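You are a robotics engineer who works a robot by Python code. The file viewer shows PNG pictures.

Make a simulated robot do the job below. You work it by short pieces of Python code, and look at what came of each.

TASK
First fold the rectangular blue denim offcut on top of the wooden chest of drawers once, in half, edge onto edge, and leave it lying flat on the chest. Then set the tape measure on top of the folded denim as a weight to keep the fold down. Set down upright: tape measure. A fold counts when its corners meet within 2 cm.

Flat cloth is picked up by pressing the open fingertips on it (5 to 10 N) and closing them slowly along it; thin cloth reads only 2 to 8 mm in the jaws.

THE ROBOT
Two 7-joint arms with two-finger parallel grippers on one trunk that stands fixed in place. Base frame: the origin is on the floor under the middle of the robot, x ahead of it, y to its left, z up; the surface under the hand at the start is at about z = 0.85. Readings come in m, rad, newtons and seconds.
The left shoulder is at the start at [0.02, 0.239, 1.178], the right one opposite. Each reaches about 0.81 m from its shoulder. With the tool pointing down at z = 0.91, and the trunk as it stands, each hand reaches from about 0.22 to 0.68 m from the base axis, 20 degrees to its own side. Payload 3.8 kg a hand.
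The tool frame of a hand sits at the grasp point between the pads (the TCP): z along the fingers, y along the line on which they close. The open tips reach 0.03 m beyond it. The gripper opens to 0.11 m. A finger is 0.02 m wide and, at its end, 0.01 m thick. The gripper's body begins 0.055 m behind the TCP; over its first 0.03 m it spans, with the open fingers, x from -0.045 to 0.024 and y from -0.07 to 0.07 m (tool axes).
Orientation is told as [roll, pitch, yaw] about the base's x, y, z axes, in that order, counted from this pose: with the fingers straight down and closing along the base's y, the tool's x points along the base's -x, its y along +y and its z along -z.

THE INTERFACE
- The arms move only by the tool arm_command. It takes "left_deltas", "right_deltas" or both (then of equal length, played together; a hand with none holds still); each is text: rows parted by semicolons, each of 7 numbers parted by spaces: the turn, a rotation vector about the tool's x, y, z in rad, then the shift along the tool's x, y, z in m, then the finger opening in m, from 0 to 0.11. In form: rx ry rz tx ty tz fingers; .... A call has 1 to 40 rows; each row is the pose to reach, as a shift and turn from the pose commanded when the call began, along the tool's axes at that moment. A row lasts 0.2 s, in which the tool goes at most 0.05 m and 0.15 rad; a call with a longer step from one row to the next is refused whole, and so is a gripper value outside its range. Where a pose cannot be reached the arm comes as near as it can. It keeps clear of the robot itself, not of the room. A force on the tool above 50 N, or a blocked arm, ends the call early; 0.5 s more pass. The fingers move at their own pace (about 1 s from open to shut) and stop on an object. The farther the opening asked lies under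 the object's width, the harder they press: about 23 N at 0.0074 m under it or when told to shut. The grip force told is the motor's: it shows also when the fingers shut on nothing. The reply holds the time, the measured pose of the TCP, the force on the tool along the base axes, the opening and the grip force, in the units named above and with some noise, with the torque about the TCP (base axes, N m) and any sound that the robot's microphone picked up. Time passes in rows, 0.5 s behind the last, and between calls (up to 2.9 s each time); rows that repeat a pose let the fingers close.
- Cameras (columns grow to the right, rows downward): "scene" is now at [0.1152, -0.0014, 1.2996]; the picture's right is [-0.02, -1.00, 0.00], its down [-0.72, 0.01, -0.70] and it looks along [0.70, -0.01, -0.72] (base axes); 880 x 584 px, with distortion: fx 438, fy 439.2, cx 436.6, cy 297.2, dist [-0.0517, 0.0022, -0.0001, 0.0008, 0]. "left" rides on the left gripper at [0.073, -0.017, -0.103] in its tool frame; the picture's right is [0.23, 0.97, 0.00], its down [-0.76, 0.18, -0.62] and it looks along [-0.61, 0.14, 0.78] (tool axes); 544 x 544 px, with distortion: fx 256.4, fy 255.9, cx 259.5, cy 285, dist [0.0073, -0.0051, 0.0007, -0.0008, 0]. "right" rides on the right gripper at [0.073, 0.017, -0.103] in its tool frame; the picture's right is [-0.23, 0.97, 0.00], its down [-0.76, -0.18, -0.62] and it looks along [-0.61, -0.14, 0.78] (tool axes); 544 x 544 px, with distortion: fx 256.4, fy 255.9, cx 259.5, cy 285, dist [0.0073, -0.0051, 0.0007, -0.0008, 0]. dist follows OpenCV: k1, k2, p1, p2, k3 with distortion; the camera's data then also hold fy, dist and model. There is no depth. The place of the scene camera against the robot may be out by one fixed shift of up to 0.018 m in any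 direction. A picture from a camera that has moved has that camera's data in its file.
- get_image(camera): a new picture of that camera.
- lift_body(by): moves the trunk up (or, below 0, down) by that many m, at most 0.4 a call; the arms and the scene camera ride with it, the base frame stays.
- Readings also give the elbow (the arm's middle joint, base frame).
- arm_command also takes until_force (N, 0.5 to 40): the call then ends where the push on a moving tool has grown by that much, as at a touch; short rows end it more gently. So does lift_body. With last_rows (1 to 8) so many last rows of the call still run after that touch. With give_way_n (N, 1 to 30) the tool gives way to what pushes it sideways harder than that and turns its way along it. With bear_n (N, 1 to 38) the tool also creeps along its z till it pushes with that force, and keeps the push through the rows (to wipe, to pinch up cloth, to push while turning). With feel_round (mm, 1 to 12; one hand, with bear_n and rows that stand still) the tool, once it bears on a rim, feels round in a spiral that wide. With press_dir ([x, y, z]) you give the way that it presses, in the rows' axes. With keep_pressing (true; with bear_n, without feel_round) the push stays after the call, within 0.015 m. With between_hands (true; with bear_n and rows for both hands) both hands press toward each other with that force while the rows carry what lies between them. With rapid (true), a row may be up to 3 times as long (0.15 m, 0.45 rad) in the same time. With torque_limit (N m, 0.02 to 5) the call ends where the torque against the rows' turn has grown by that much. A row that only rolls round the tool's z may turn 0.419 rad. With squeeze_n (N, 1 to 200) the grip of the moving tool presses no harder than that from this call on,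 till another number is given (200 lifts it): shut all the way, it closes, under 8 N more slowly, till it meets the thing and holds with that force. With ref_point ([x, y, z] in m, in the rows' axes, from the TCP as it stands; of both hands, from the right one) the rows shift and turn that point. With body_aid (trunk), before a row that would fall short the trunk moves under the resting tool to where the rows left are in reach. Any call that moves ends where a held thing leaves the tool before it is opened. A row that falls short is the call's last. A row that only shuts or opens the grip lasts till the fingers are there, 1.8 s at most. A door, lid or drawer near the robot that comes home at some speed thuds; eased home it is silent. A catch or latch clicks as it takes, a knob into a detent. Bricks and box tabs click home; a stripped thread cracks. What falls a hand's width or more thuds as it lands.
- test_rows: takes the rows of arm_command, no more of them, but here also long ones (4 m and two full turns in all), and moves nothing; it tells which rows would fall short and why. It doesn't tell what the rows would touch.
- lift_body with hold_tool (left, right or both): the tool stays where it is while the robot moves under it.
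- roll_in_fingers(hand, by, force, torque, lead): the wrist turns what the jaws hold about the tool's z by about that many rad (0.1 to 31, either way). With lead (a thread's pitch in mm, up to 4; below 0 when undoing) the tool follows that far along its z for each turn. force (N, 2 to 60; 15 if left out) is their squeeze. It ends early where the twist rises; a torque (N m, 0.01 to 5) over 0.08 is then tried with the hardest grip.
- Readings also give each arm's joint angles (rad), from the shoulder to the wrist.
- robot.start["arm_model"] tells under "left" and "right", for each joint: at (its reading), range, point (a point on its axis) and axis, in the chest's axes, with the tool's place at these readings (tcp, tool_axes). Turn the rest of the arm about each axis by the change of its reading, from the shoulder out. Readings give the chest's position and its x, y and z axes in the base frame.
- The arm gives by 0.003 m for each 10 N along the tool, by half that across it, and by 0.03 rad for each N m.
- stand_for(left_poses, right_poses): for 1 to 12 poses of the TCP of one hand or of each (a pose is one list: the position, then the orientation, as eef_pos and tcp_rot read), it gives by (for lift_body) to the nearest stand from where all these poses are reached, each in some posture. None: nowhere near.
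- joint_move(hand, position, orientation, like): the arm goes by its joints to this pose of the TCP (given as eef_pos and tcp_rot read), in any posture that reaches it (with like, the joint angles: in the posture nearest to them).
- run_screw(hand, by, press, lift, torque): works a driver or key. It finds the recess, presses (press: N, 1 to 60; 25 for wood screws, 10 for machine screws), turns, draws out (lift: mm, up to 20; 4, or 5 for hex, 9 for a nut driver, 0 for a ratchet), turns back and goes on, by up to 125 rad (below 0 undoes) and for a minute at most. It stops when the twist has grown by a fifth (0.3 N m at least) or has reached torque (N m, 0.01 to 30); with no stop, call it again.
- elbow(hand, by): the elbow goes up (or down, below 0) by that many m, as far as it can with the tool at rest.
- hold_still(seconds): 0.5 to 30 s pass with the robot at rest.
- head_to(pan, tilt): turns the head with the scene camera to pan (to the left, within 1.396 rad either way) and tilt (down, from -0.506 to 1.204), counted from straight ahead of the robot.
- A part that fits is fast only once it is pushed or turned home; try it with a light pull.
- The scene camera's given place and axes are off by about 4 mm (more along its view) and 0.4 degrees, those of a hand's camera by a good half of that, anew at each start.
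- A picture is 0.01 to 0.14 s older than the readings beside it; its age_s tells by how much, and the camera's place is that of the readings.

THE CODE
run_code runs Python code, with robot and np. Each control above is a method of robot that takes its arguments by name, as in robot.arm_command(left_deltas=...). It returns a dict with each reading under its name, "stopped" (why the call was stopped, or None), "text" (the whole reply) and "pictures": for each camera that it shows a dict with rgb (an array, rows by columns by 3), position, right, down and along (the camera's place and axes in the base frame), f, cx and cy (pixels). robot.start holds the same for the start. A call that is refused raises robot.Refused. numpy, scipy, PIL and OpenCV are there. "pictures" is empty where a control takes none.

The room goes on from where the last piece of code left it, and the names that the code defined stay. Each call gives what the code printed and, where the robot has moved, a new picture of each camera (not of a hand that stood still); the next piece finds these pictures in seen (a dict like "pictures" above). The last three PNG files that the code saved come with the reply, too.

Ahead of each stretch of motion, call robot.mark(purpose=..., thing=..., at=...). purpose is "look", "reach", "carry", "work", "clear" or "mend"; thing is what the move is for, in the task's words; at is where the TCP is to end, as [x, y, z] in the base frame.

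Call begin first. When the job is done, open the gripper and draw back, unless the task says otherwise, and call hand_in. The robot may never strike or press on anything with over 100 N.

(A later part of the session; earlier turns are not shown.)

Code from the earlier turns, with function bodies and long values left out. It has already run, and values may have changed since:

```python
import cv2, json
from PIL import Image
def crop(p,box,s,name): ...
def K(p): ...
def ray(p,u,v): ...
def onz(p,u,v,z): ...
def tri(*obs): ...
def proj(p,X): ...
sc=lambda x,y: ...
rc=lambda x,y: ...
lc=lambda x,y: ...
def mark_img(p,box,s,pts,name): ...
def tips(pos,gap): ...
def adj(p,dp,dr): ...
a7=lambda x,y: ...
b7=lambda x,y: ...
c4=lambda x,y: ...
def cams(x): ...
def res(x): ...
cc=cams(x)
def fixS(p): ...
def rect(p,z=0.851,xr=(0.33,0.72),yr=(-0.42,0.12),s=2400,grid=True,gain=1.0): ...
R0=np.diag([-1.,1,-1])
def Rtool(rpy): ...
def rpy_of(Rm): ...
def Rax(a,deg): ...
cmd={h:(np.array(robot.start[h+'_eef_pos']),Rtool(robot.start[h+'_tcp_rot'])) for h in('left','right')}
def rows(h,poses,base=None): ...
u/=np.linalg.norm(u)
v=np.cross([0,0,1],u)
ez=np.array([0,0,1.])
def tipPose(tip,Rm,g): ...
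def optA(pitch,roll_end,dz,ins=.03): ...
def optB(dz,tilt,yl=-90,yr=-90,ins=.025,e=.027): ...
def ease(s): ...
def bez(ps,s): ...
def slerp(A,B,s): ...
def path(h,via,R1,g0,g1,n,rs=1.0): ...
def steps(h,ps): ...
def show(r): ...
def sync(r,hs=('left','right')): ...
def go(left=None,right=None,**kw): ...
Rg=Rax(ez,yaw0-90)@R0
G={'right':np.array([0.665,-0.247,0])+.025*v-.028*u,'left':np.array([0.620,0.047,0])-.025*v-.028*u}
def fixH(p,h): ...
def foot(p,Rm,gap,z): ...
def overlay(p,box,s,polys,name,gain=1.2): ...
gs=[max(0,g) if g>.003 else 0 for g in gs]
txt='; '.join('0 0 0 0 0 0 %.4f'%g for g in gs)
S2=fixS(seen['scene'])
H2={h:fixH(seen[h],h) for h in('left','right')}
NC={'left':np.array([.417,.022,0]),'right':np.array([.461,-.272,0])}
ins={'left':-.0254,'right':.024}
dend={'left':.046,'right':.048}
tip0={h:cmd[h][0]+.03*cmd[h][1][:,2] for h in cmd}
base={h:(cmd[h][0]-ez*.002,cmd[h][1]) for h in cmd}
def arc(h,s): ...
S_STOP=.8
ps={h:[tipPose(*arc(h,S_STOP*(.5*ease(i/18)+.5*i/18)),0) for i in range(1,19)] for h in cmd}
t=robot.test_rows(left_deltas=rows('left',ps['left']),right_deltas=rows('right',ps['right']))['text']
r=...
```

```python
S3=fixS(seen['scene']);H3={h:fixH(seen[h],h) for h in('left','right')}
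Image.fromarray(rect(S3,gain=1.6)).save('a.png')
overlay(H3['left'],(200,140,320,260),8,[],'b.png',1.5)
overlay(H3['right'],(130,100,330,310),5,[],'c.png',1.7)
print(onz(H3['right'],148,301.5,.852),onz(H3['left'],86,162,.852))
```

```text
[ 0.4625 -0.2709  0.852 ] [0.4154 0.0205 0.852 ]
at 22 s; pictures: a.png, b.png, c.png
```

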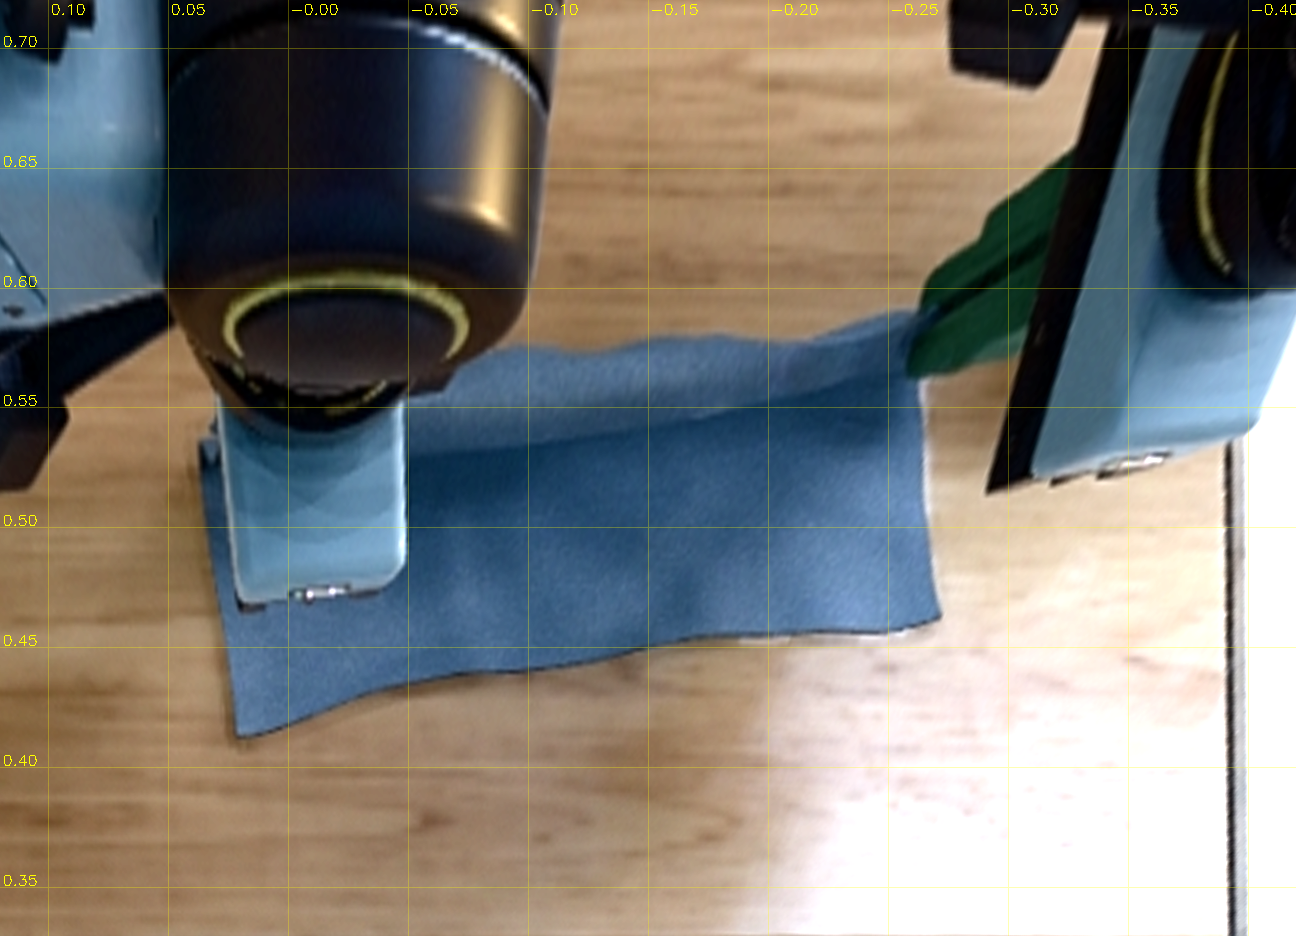

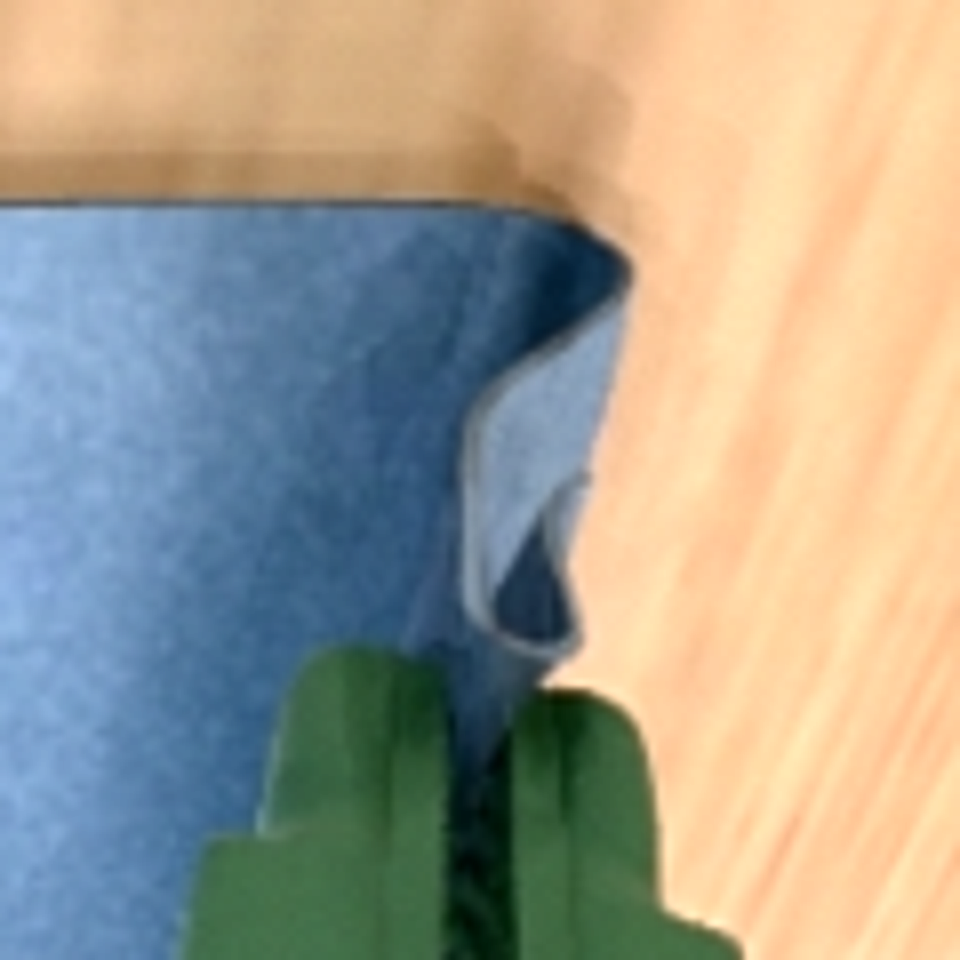

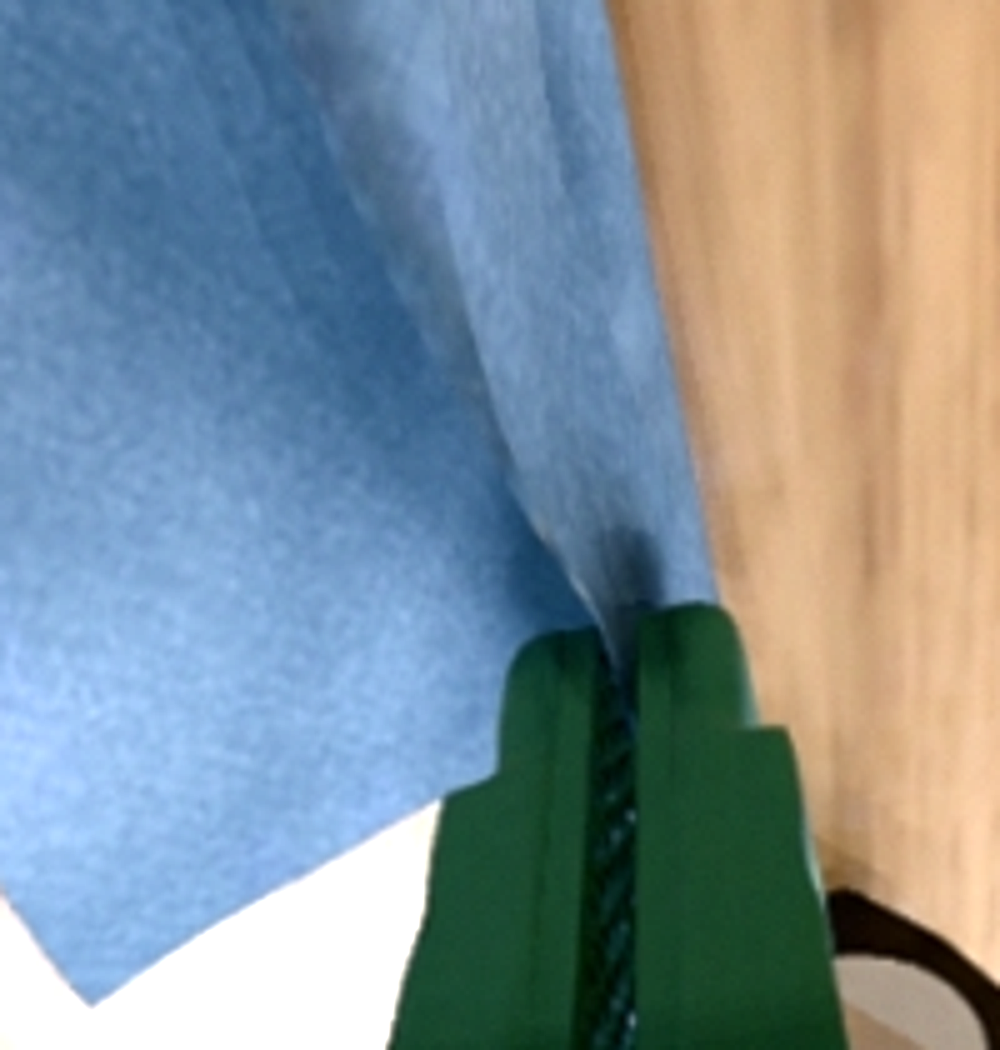

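```python
def side(p,o,a,ar,zr,s=8000,gain=1.4,b=ez):
    aa=np.arange(ar[0],ar[1],1/s);zz=np.arange(zr[1],zr[0],-1/s)
    Z,A=np.meshgrid(zz,aa,indexing='ij')
    W=np.array(o)+A.ravel()[:,None]*a+Z.ravel()[:,None]*b
    uv=proj(p,W)
    im=cv2.remap(p['rgb'],uv[:,0].reshape(A.shape).astype('f4'),uv[:,1].reshape(A.shape).astype('f4'),cv2.INTER_CUBIC)
    im=np.clip(im*gain,0,255).astype('u1');ov=im.copy()
    for g in np.arange(np.ceil(ar[0]/.01)*.01,ar[1],.01):
        c=int((g-ar[0])*s);cv2.line(ov,(c,0),(c,im.shape[0]),(255,255,0),1)
        for q in(im,ov):cv2.putText(q,'%.0f'%(g*100),(c+2,14),0,.5,(255,255,0),1)
    for g in np.arange(np.ceil(zr[0]/.01)*.01,zr[1],.01):
        c=int((zr[1]-g)*s);cv2.line(ov,(0,c),(im.shape[1],c),(255,255,0),1)
        for q in(im,ov):cv2.putText(q,'%.0f'%(g*100),(2,c-2),0,.5,(255,255,0),1)
    return cv2.addWeighted(im,.7,ov,.3,0)
oL=np.array([.4154,.0205,.852])
Image.fromarray(side(H3['left'],oL,u,(-.01,.14),(-.015,.08))).save('a.png')
Image.fromarray(side(H2['left'],np.array([.417,.022,.852]),u,(.11,.22),(-.015,.05))).save('b.png')
for h in cmd:
    p=np.array(r[h+'_eef_pos']);Rm=Rtool(r[h+'_tcp_rot']);t=p+.03*Rm[:,2];print(h,(t-NC[h])@u,(t-NC[h])@v,t[2]-.852)
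print(H3['left']['position'],(H3['left']['position']-oL)@v)
```

```text
left 0.06776880044752713 -0.026220194946292415 0.0453978426230216
right 0.06651311209521424 0.02601838655037608 0.04638577328600435
[0.3858 0.0615 0.9914] 0.044424554997732076
at 22 s; pictures: a.png, b.png
```

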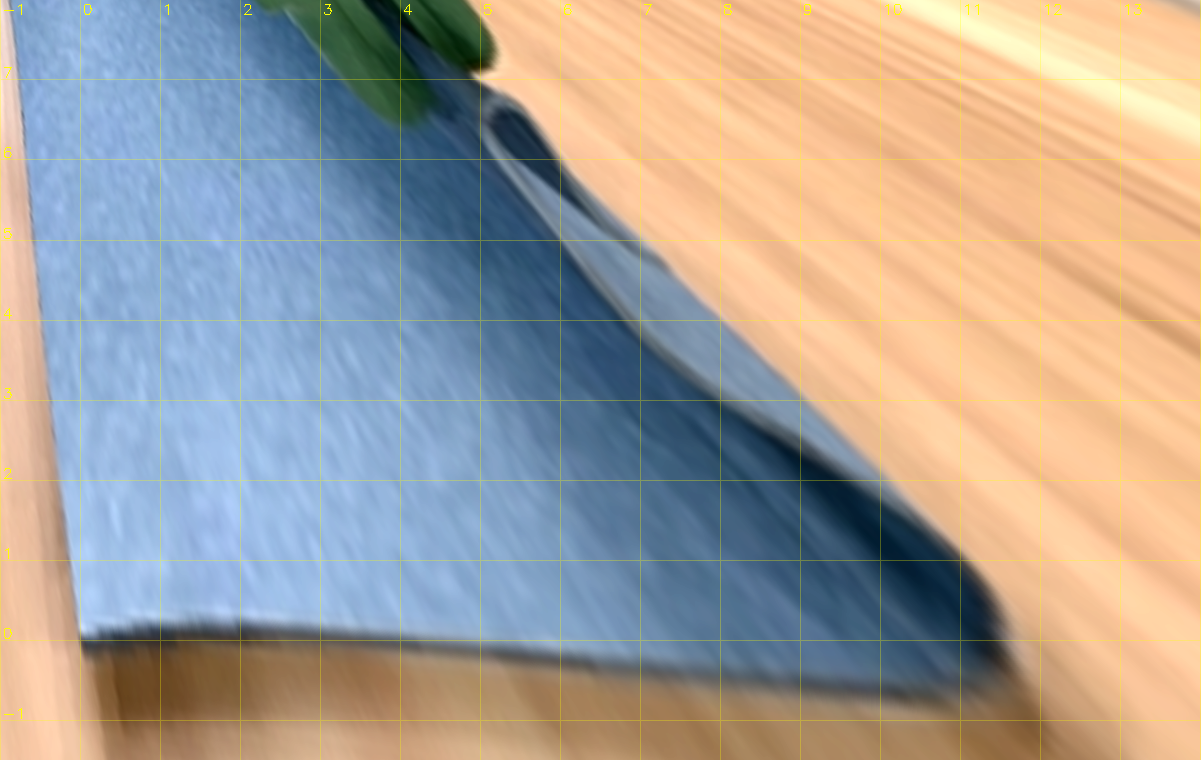

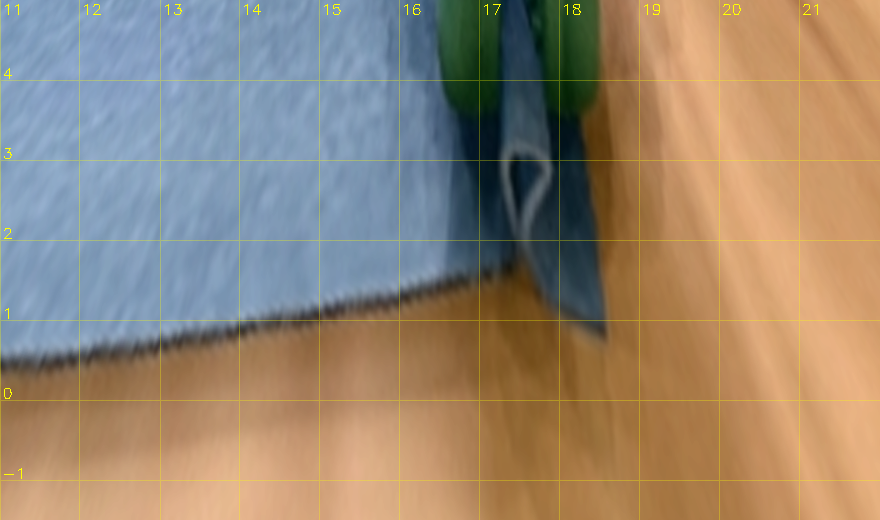

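```python
NC={'left':np.array([.4145,.021,0]),'right':np.array([.462,-.2715,0])}
Rend=Rax(v,-45)@Rg
print(Rend)
ps={}
for h,dd in(('left',.047),('right',.050)):
    t0=cmd[h][0]+.03*cmd[h][1][:,2];t1=NC[h]+ins[h]*v+dd*u+ez*(.852+.019)
    q=[tipPose(t0+(t1-t0)*ease(i/6),slerp(cmd[h][1],Rend,ease(i/6)),0) for i in range(1,7)]
    up=(u+ez)/np.sqrt(2)
    q.append(tipPose(t1,Rend,.012))
    for g in(.02,.028,.036,.044,.052): q.append(tipPose(t1+up*(g-.012)/2,Rend,g))
    ps[h]=q
t=robot.test_rows(left_deltas=rows('left',ps['left']),right_deltas=rows('right',ps['right']))['text'];print(t)
if 'every row is in reach' in t:
    robot.mark(purpose='work',thing='blue denim offcut',at=list(map(float,ps['right'][-1][0])))
    r=go(ps['left'],ps['right']);print(r['text']);print(cmd['left'][0],cmd['right'][0])
```

```text
[[-0.129   0.7012  0.7012]
 [ 0.9916  0.0912  0.0912]
 [ 0.      0.7071 -0.7071]]
every row is in reach
t: 24.6
left_eef_pos: [0.4583, 0.0006, 0.904]
left_tcp_rot: [0.784, -0.001, -1.437]
left_force: [-0.5, 0.6, 0.2]
left_torque: [0.0, 0.01, -0.01]
left_finger_gap: 0.0523
left_gripper_force: 0.0
left_joint angles: [1.407, 0.223, -1.602, 1.927, 0.634, -1.756, 0.199]
left_elbow: [0.3373, 0.2829, 1.0448]
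right_eef_pos: [0.502, -0.2408, 0.9042]
right_tcp_rot: [0.779, -0.007, -1.445]
right_force: [-0.4, -0.4, 0.9]
right_torque: [0.0, 0.0, -0.01]
right_finger_gap: 0.0518
right_gripper_force: 0.0
right_joint angles: [1.211, 1.038, -1.344, 2.122, -2.435, 1.162, -0.503]
right_elbow: [0.1984, -0.5021, 1.0405]
left joints allow a turn about the tool's z of: [3.84, -4.014]
right joints allow a turn about the tool's z of: [4.363, -3.142]
trunk travel left (down, up): [-0.197, 0.373]
chest position: [-0.0, -0.0001, 1.0982]
chest axes: [[1.0, 0.0, 0.0], [0.0, 1.0, 0.0001], [0.0, -0.0001, 1.0]]
head pan, tilt: [-0.016, 0.798]
[0.4574 0.001  0.9064] [ 0.5015 -0.2422  0.9064]
at 25 s; pictures: scene, right, left
```

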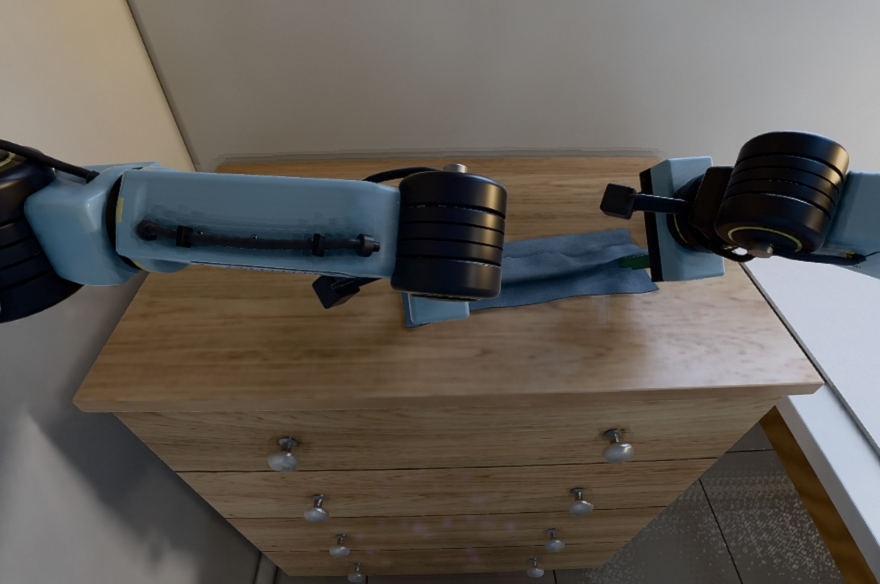

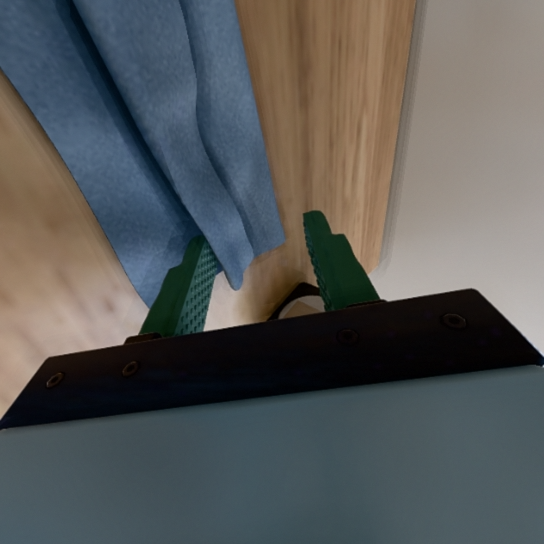

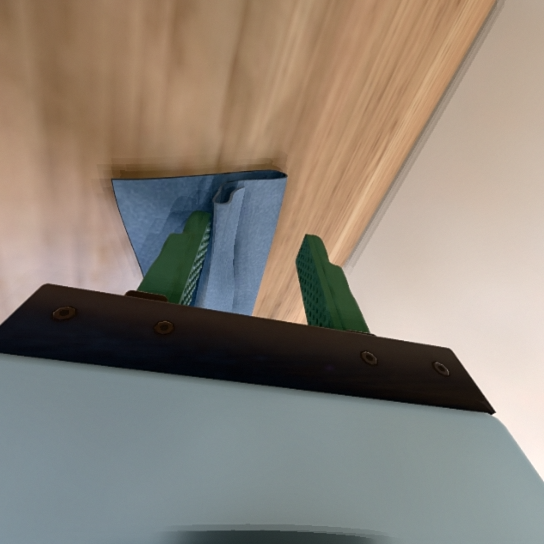

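```python
S4=fixS(seen['scene']);H4={h:fixH(seen[h],h) for h in('left','right')};r4=r
Image.fromarray(rect(S4,gain=1.8,xr=(.38,.62),yr=(-.32,.06),s=3400)).save('a.png')
overlay(H4['left'],(170,150,320,290),7,[],'b.png',1.4)
overlay(H4['right'],(60,0,340,320),3,[],'c.png',1.7)
```

```text
at 25 s; pictures: a.png, b.png, c.png
```

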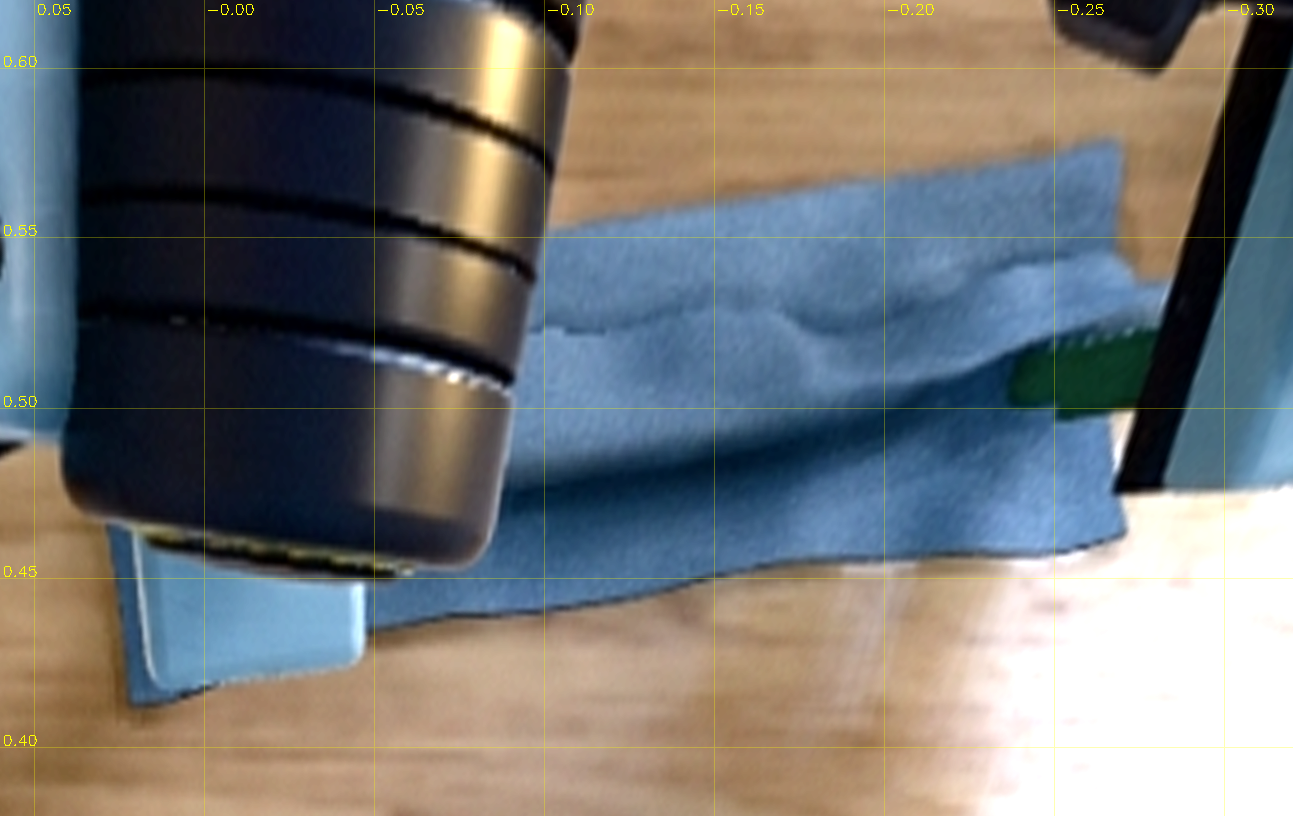

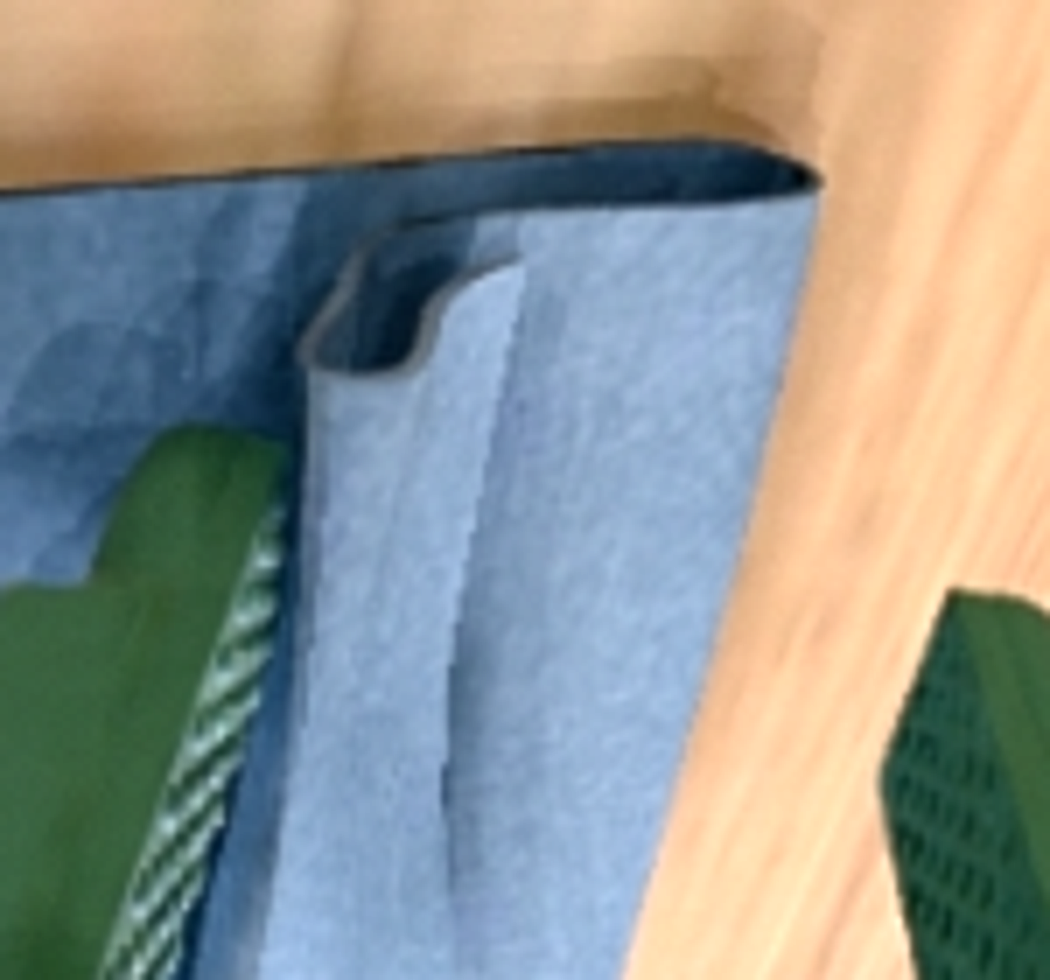

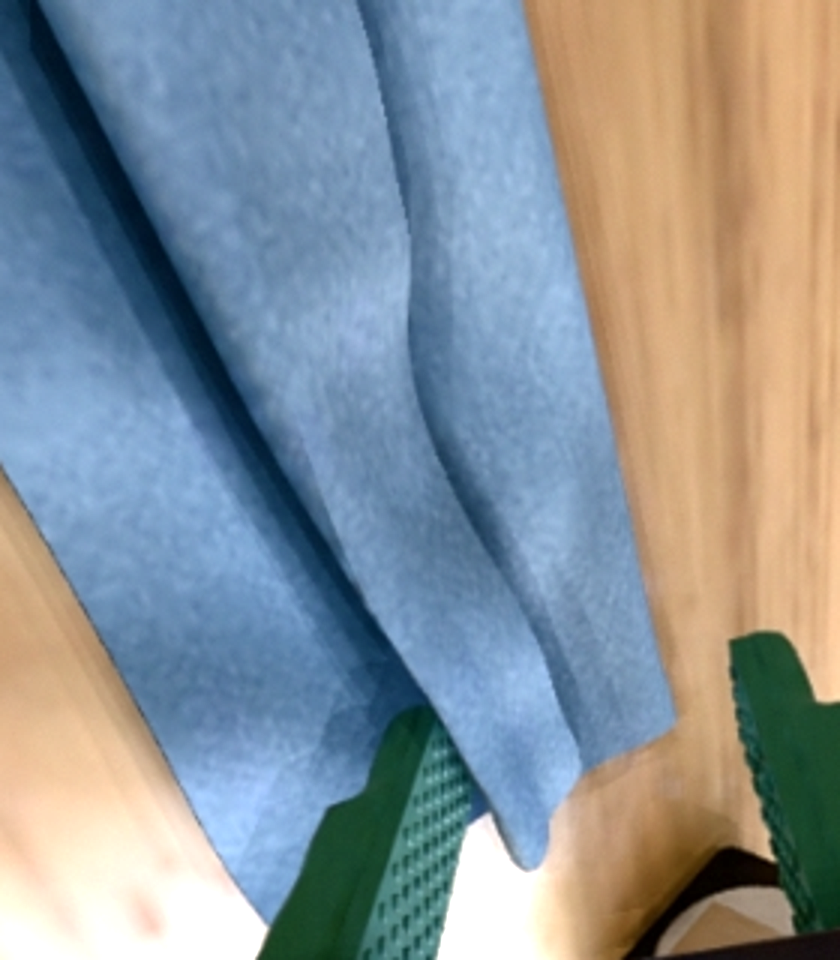

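```python
def snap(c):
    q=robot.get_image(camera=c);p=q['pictures'][c]
    return (fixS(p) if c=='scene' else fixH(p,c)),q
L5,q=snap('left');print(q['text'][:200])
R5,q=snap('right');S5,q=snap('scene');print(q.get('t'))
overlay(L5,(170,150,320,290),7,[],'b.png',1.4)
overlay(R5,(60,0,340,320),3,[],'c.png',1.7)
overlay(S5,(480,200,680,320),6,[],'a.png',2.0)
for h in cmd:
    p=np.array(r[h+'_eef_pos']);Rm=Rtool(r[h+'_tcp_rot'])
    for nm,sy in(('I',-1),('O',1)):
        t=p+Rm@np.array([0,sy*.026,.03]);print(h,nm,round((t-NC[h])@u,4),round((t-NC[h])@v,4),round(t[2]-.852,4))
```

```text
taken
None
left I 0.0436 -0.0259 0.0124
left O 0.0804 -0.0257 0.0491
right I 0.0462 0.025 0.0126
right O 0.0832 0.0251 0.0491
at 25 s; pictures: b.png, c.png, a.png
```

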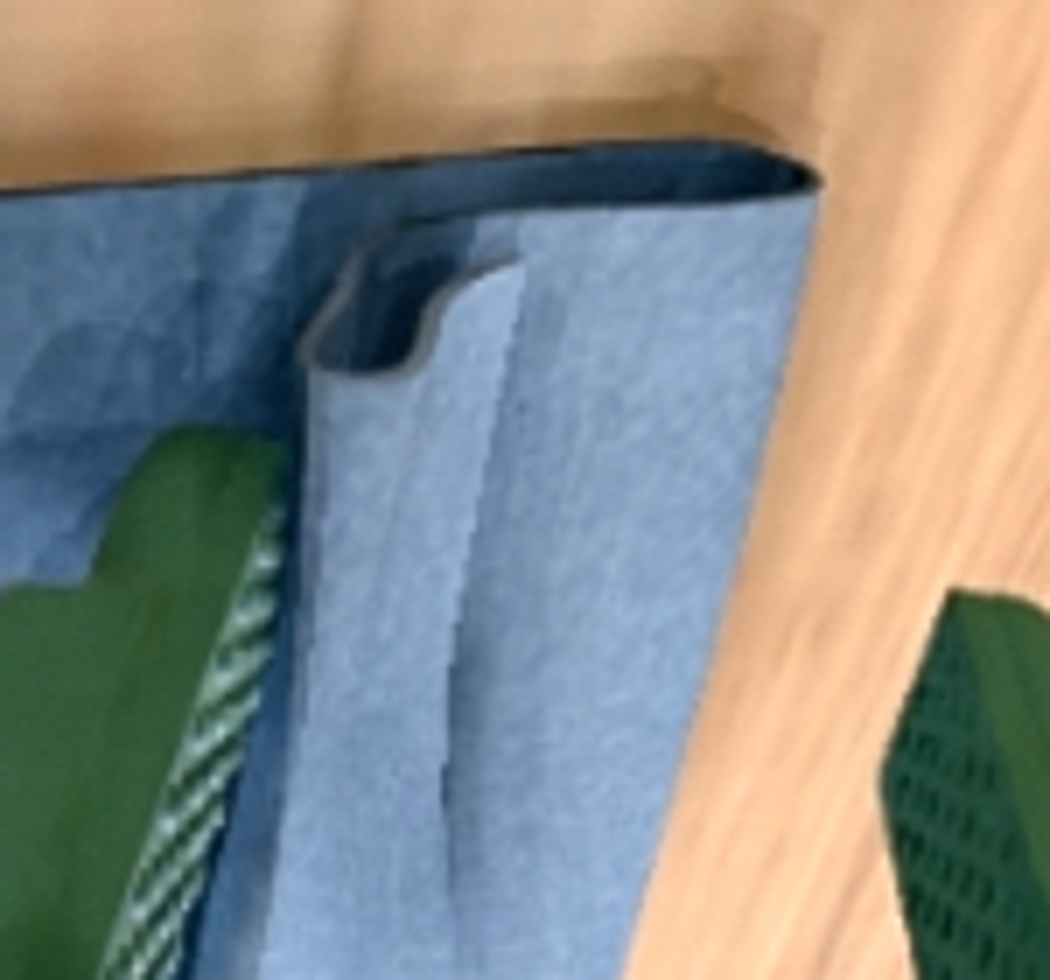

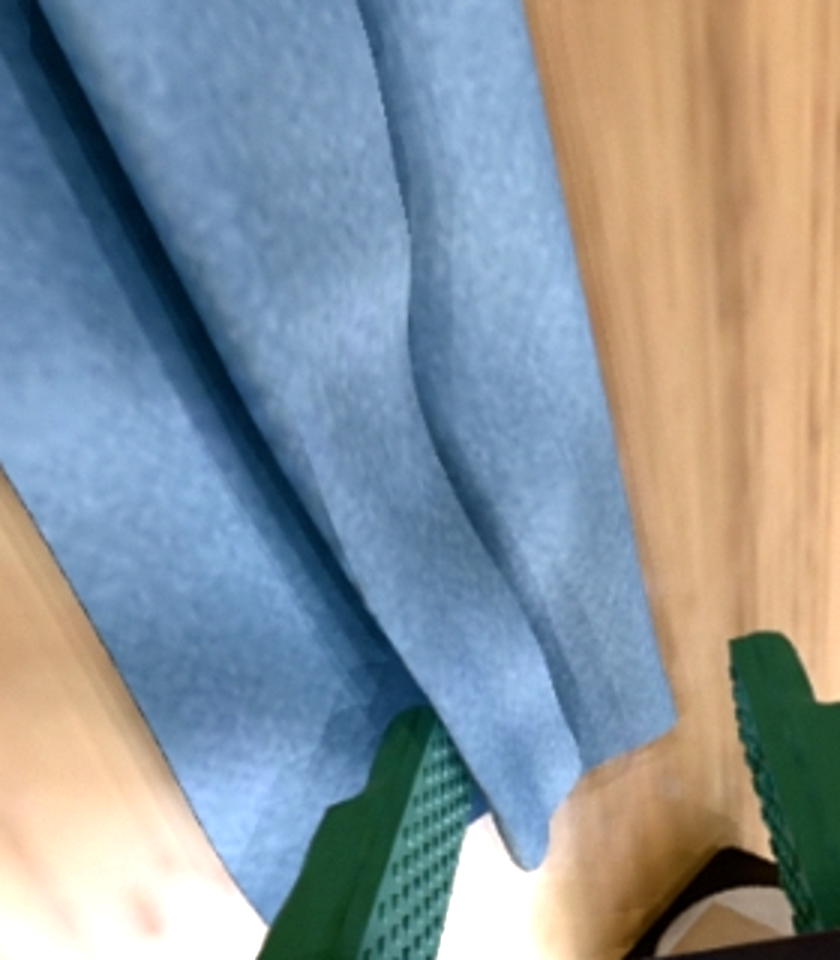

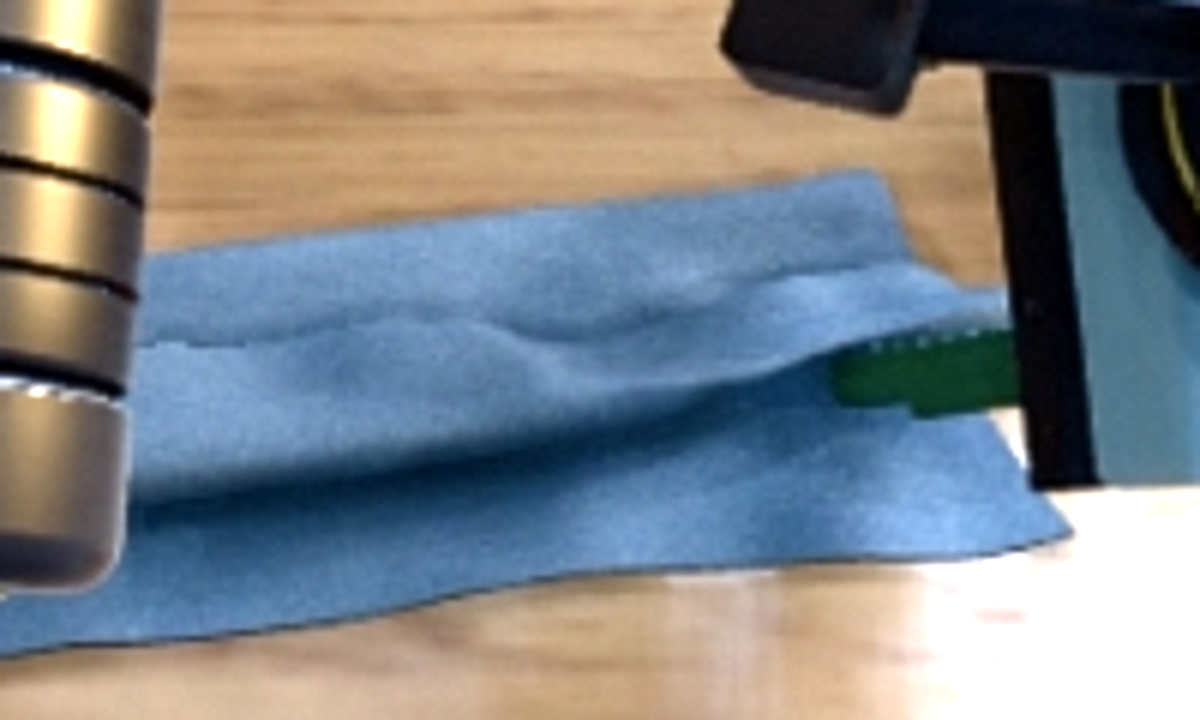

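```python
def W(h,d,w,z): return NC[h]+d*u+w*v+ez*(.852+z)
ins2={'left':-.038,'right':.038}
ps={}
for h in cmd:
    t0=cmd[h][0]+.03*cmd[h][1][:,2];zt=cmd[h][1][:,2]
    ctrl=[t0,t0-.045*zt,W(h,.035,ins[h],.075),W(h,.088,ins2[h],.06),W(h,.088,ins2[h],.03)]
    n=12;q=[]
    for i in range(1,n+1):
        s=ease(i/n);q.append(tipPose(bez(ctrl,s),slerp(Rend,Rg,ease(np.clip((i/n-.15)/.85,0,1))),.052 if i<4 else max(0,.052-.013*(i-3))))
    ps[h]=q
for p,Rm,g in ps['left']:
    t=p+Rm@np.array([0,-g/2,.03]);print(round((t-NC['left'])@u,3),round(t[2]-.852,3),g)
print(steps('left',ps['left']))
t=robot.test_rows(left_deltas=rows('left',ps['left']),right_deltas=rows('right',ps['right']))['text'];print(t)
if 'every row is in reach' in t:
    robot.mark(purpose='mend',thing='blue denim offcut',at=list(map(float,ps['right'][-1][0])))
    r=go(ps['left'],ps['right']);show(r)
```

```text
0.04 0.017 0.052
0.035 0.023 0.052
0.028 0.032 0.052
0.028 0.045 0.039
0.034 0.055 0.026
0.046 0.06 0.012999999999999998
0.062 0.061 0
0.073 0.054 0
0.082 0.046 0
0.086 0.038 0
0.088 0.032 0
0.088 0.03 0
(np.float64(0.01527521296025838), 0.1144191864943023)
every row is in reach
t 27.5 stopped None
left [0.5065, -0.0053, 0.9104] [0.002, 0.001, -1.441] F [-0.1, -0.2, 0.2] T [0.01, -0.03, 0.03] gap 0.0 17.8 elbow [0.3384, 0.2377, 1.0523] [1.401, 0.089, -1.292, 1.208, 1.316, -1.754, -0.368]
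right [0.5446, -0.2211, 0.9102] [-0.008, -0.002, -1.447] F [0.3, -0.7, 0.7] T [0.03, 0.03, 0.0] gap 0.0 18.3 elbow [0.3038, -0.3928, 1.0701] [1.454, 0.583, -1.368, 1.318, -1.7, 1.689, -0.976]
at 27 s; pictures: scene, right, left
```

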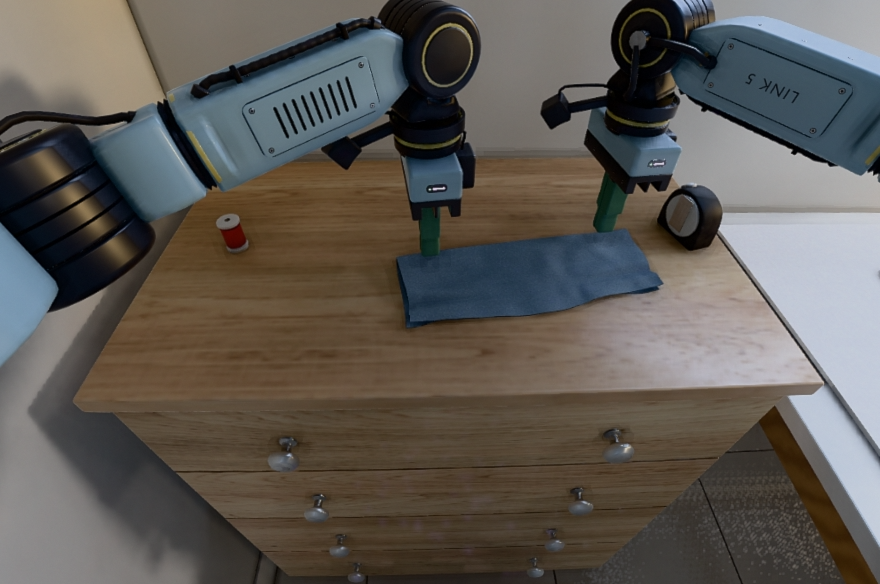

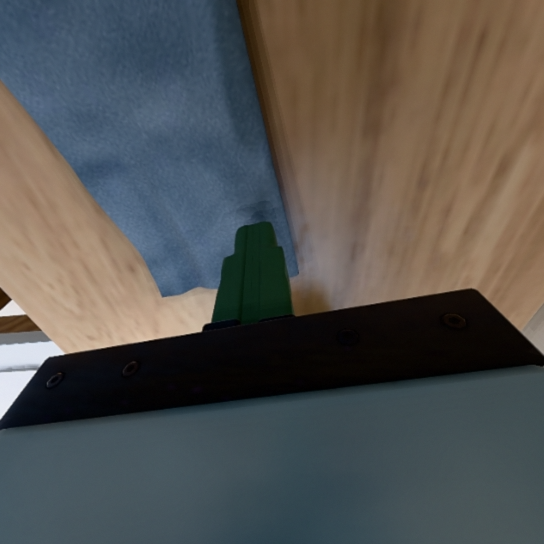

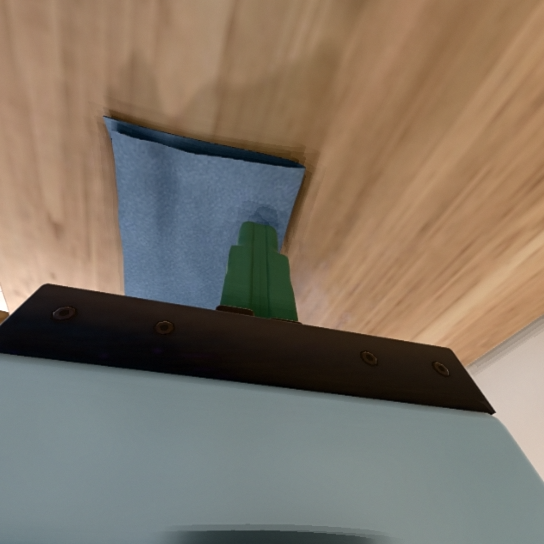

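```python
S6=fixS(seen['scene']);H6={h:fixH(seen[h],h) for h in('left','right')}
Image.fromarray(rect(S6,gain=1.8,xr=(.38,.62),yr=(-.32,.06),s=3400)).save('a.png')
overlay(H6['left'],(80,90,320,230),5,[],'b.png',1.4)
overlay(S6,(600,160,740,310),7,[],'c.png',2.0)
```

```text
at 27 s; pictures: a.png, b.png, c.png
```

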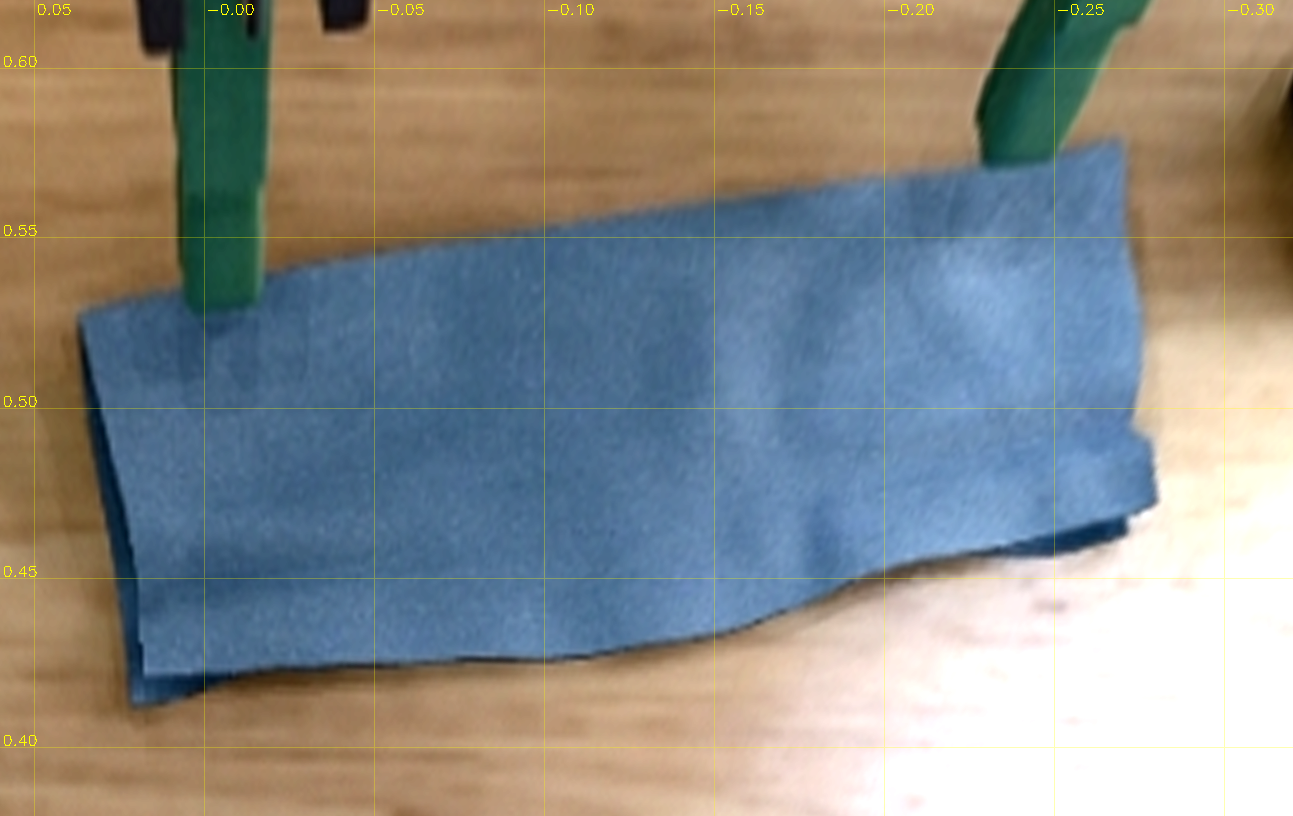

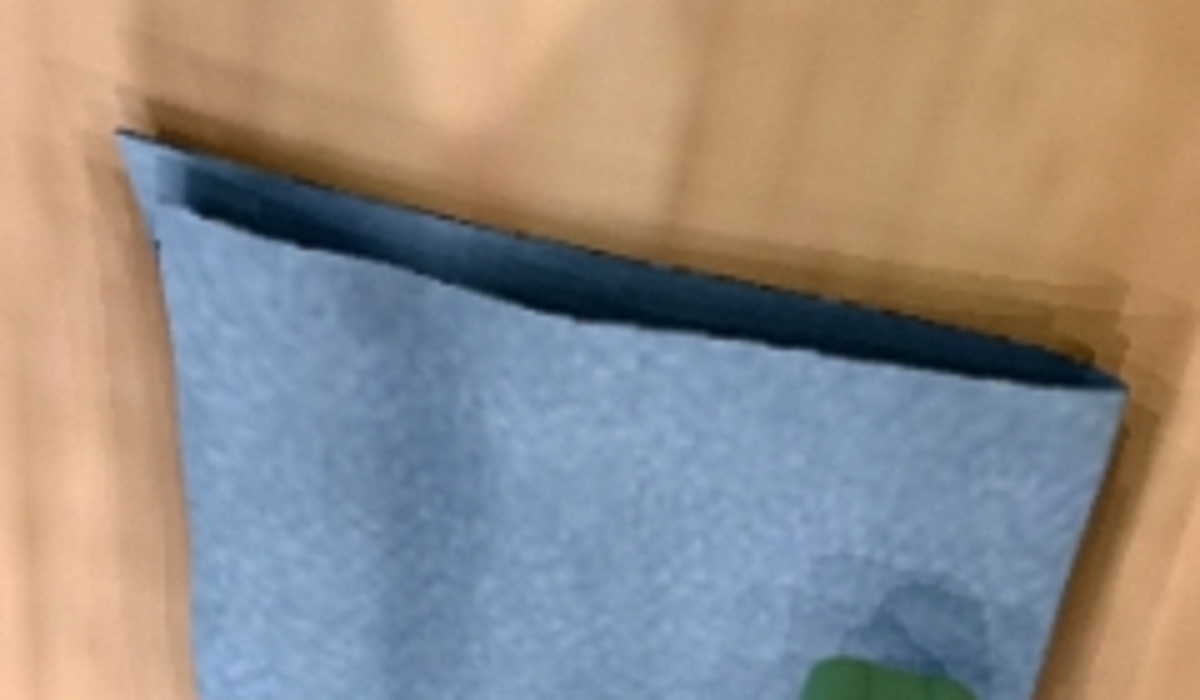

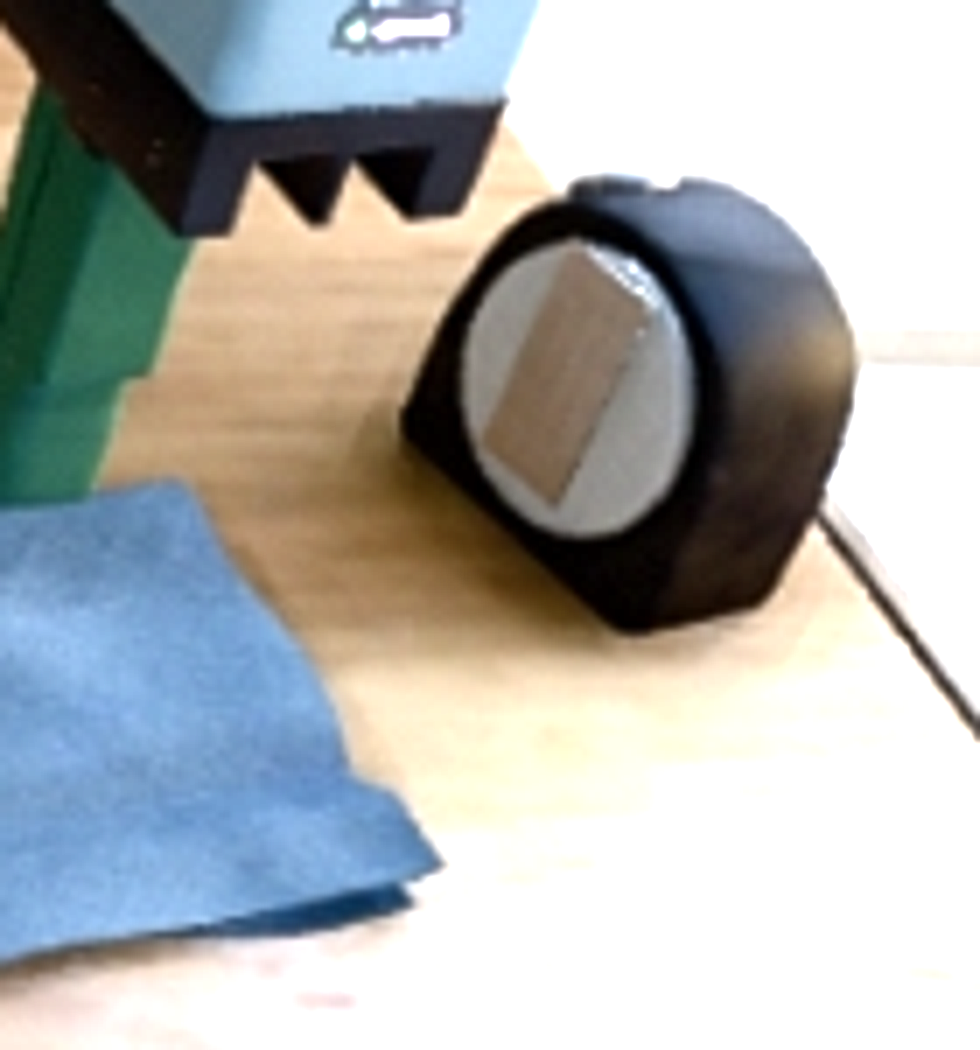

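```python
a34=lambda x,y:np.array([.62-y/3400,.06-x/3400,.851])
sp=lambda x,y:proj(S6,a34(x,y))[0]
l5=lambda x,y:(80+x/5-.5,90+y/5-.5); s7=lambda x,y:(600+x/7-.5,160+y/7-.5)
tL=tri((S6,*sp(143,673)),(H6['left'],*l5(153,203)));bL=tri((S6,*sp(131,707)),(H6['left'],*l5(116,128)))
tR=tri((S6,*s7(444,865)),(H6['right'],162,297.5))
print('left top',tL,'left bottom',bL,np.linalg.norm(tL[0]-bL[0]))
print('right top',tR,'right bottom',onz(S6,*s7(414,904),.852),np.linalg.norm(tR[0]-onz(S6,*s7(414,904),.852)))
print('fold left',tri((S6,*sp(80,314)),(H6['left'],*l5(1127,388))),'fold right',tri((S6,*s7(180,480)),(H6['right'],299,274)))
for q in[(630,634),(762,607),(400,430)]: print(onz(S6,*s7(*q),.851))
def tapebox(c,yaw,Lx=.066,Wd=.030,Hh=.066,z0=.85):
    a=np.array([np.cos(np.radians(yaw)),np.sin(np.radians(yaw)),0]);b=np.cross(ez,a);c=np.array([c[0],c[1],z0]);out=[]
    for s in(-1,1):
        prof=[(-Lx/2,0),(Lx/2,0)]+[(Lx/2*np.cos(t),Hh-Lx/2+Lx/2*np.sin(t)) for t in np.linspace(0,np.pi,15)]
        out.append(np.array([c+a*x_+b*s*Wd/2+ez*z_ for x_,z_ in prof]))
    return out
TB=tapebox((.566,-.3447),16)
overlay(S6,(640,170,740,270),9,TB,'a.png',1.8)
overlay(cc['R'],(255,190,345,290),9,TB,'b.png',1.5)
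for yw in(16,-164):
    Rt=Rax(ez,yw)@R0
    q=[(np.array([.56,-.26,.97]),slerp(Rg,Rt,.5),.06),(np.array([.566,-.345,.97]),Rt,.08),(np.array([.566,-.345,.897]),Rt,.08),(np.array([.55,-.3,.94]),Rt,0),(np.array([.492,-.118,.94]),Rt,0),(np.array([.492,-.118,.90]),Rt,0),(np.array([.48,-.14,1.0]),Rt,.08)]
    print(yw,robot.test_rows(right_deltas=rows('right',q))['text'])
```

```text
left top (array([0.4186, 0.0171, 0.8552]), [0.0005897149997641667, 0.000589714999764165]) left bottom (array([0.4129, 0.0212, 0.8501]), [0.00036493680506222555, 0.00036493680506223606]) 0.00867583501216114
right top (array([ 0.4633, -0.2736,  0.8602]), [0.00025673626576826853, 0.0002567362657684468]) right bottom [ 0.4623 -0.2709  0.852 ] 0.008699033120365426
fold left (array([0.5211, 0.0359, 0.8565]), [0.00014665994064553615, 0.00014665994064548614]) fold right (array([ 0.5689, -0.2636,  0.8585]), [0.00035126779783765824, 0.0003512677978376469])
[ 0.5316 -0.3388  0.851 ]
[ 0.5388 -0.3675  0.851 ]
[ 0.5942 -0.3191  0.851 ]
16 right hand would fall short: row 3 (row 3: joint 7 at its end (1 is at the shoulder); short by 0.047 m and 0.0 rad; another posture of the arm reaches the last pose; with body_aid the robot looks for a place from which the rows are in reach)
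-164 every row is in reach
at 27 s; pictures: scene, a.png, b.png
```

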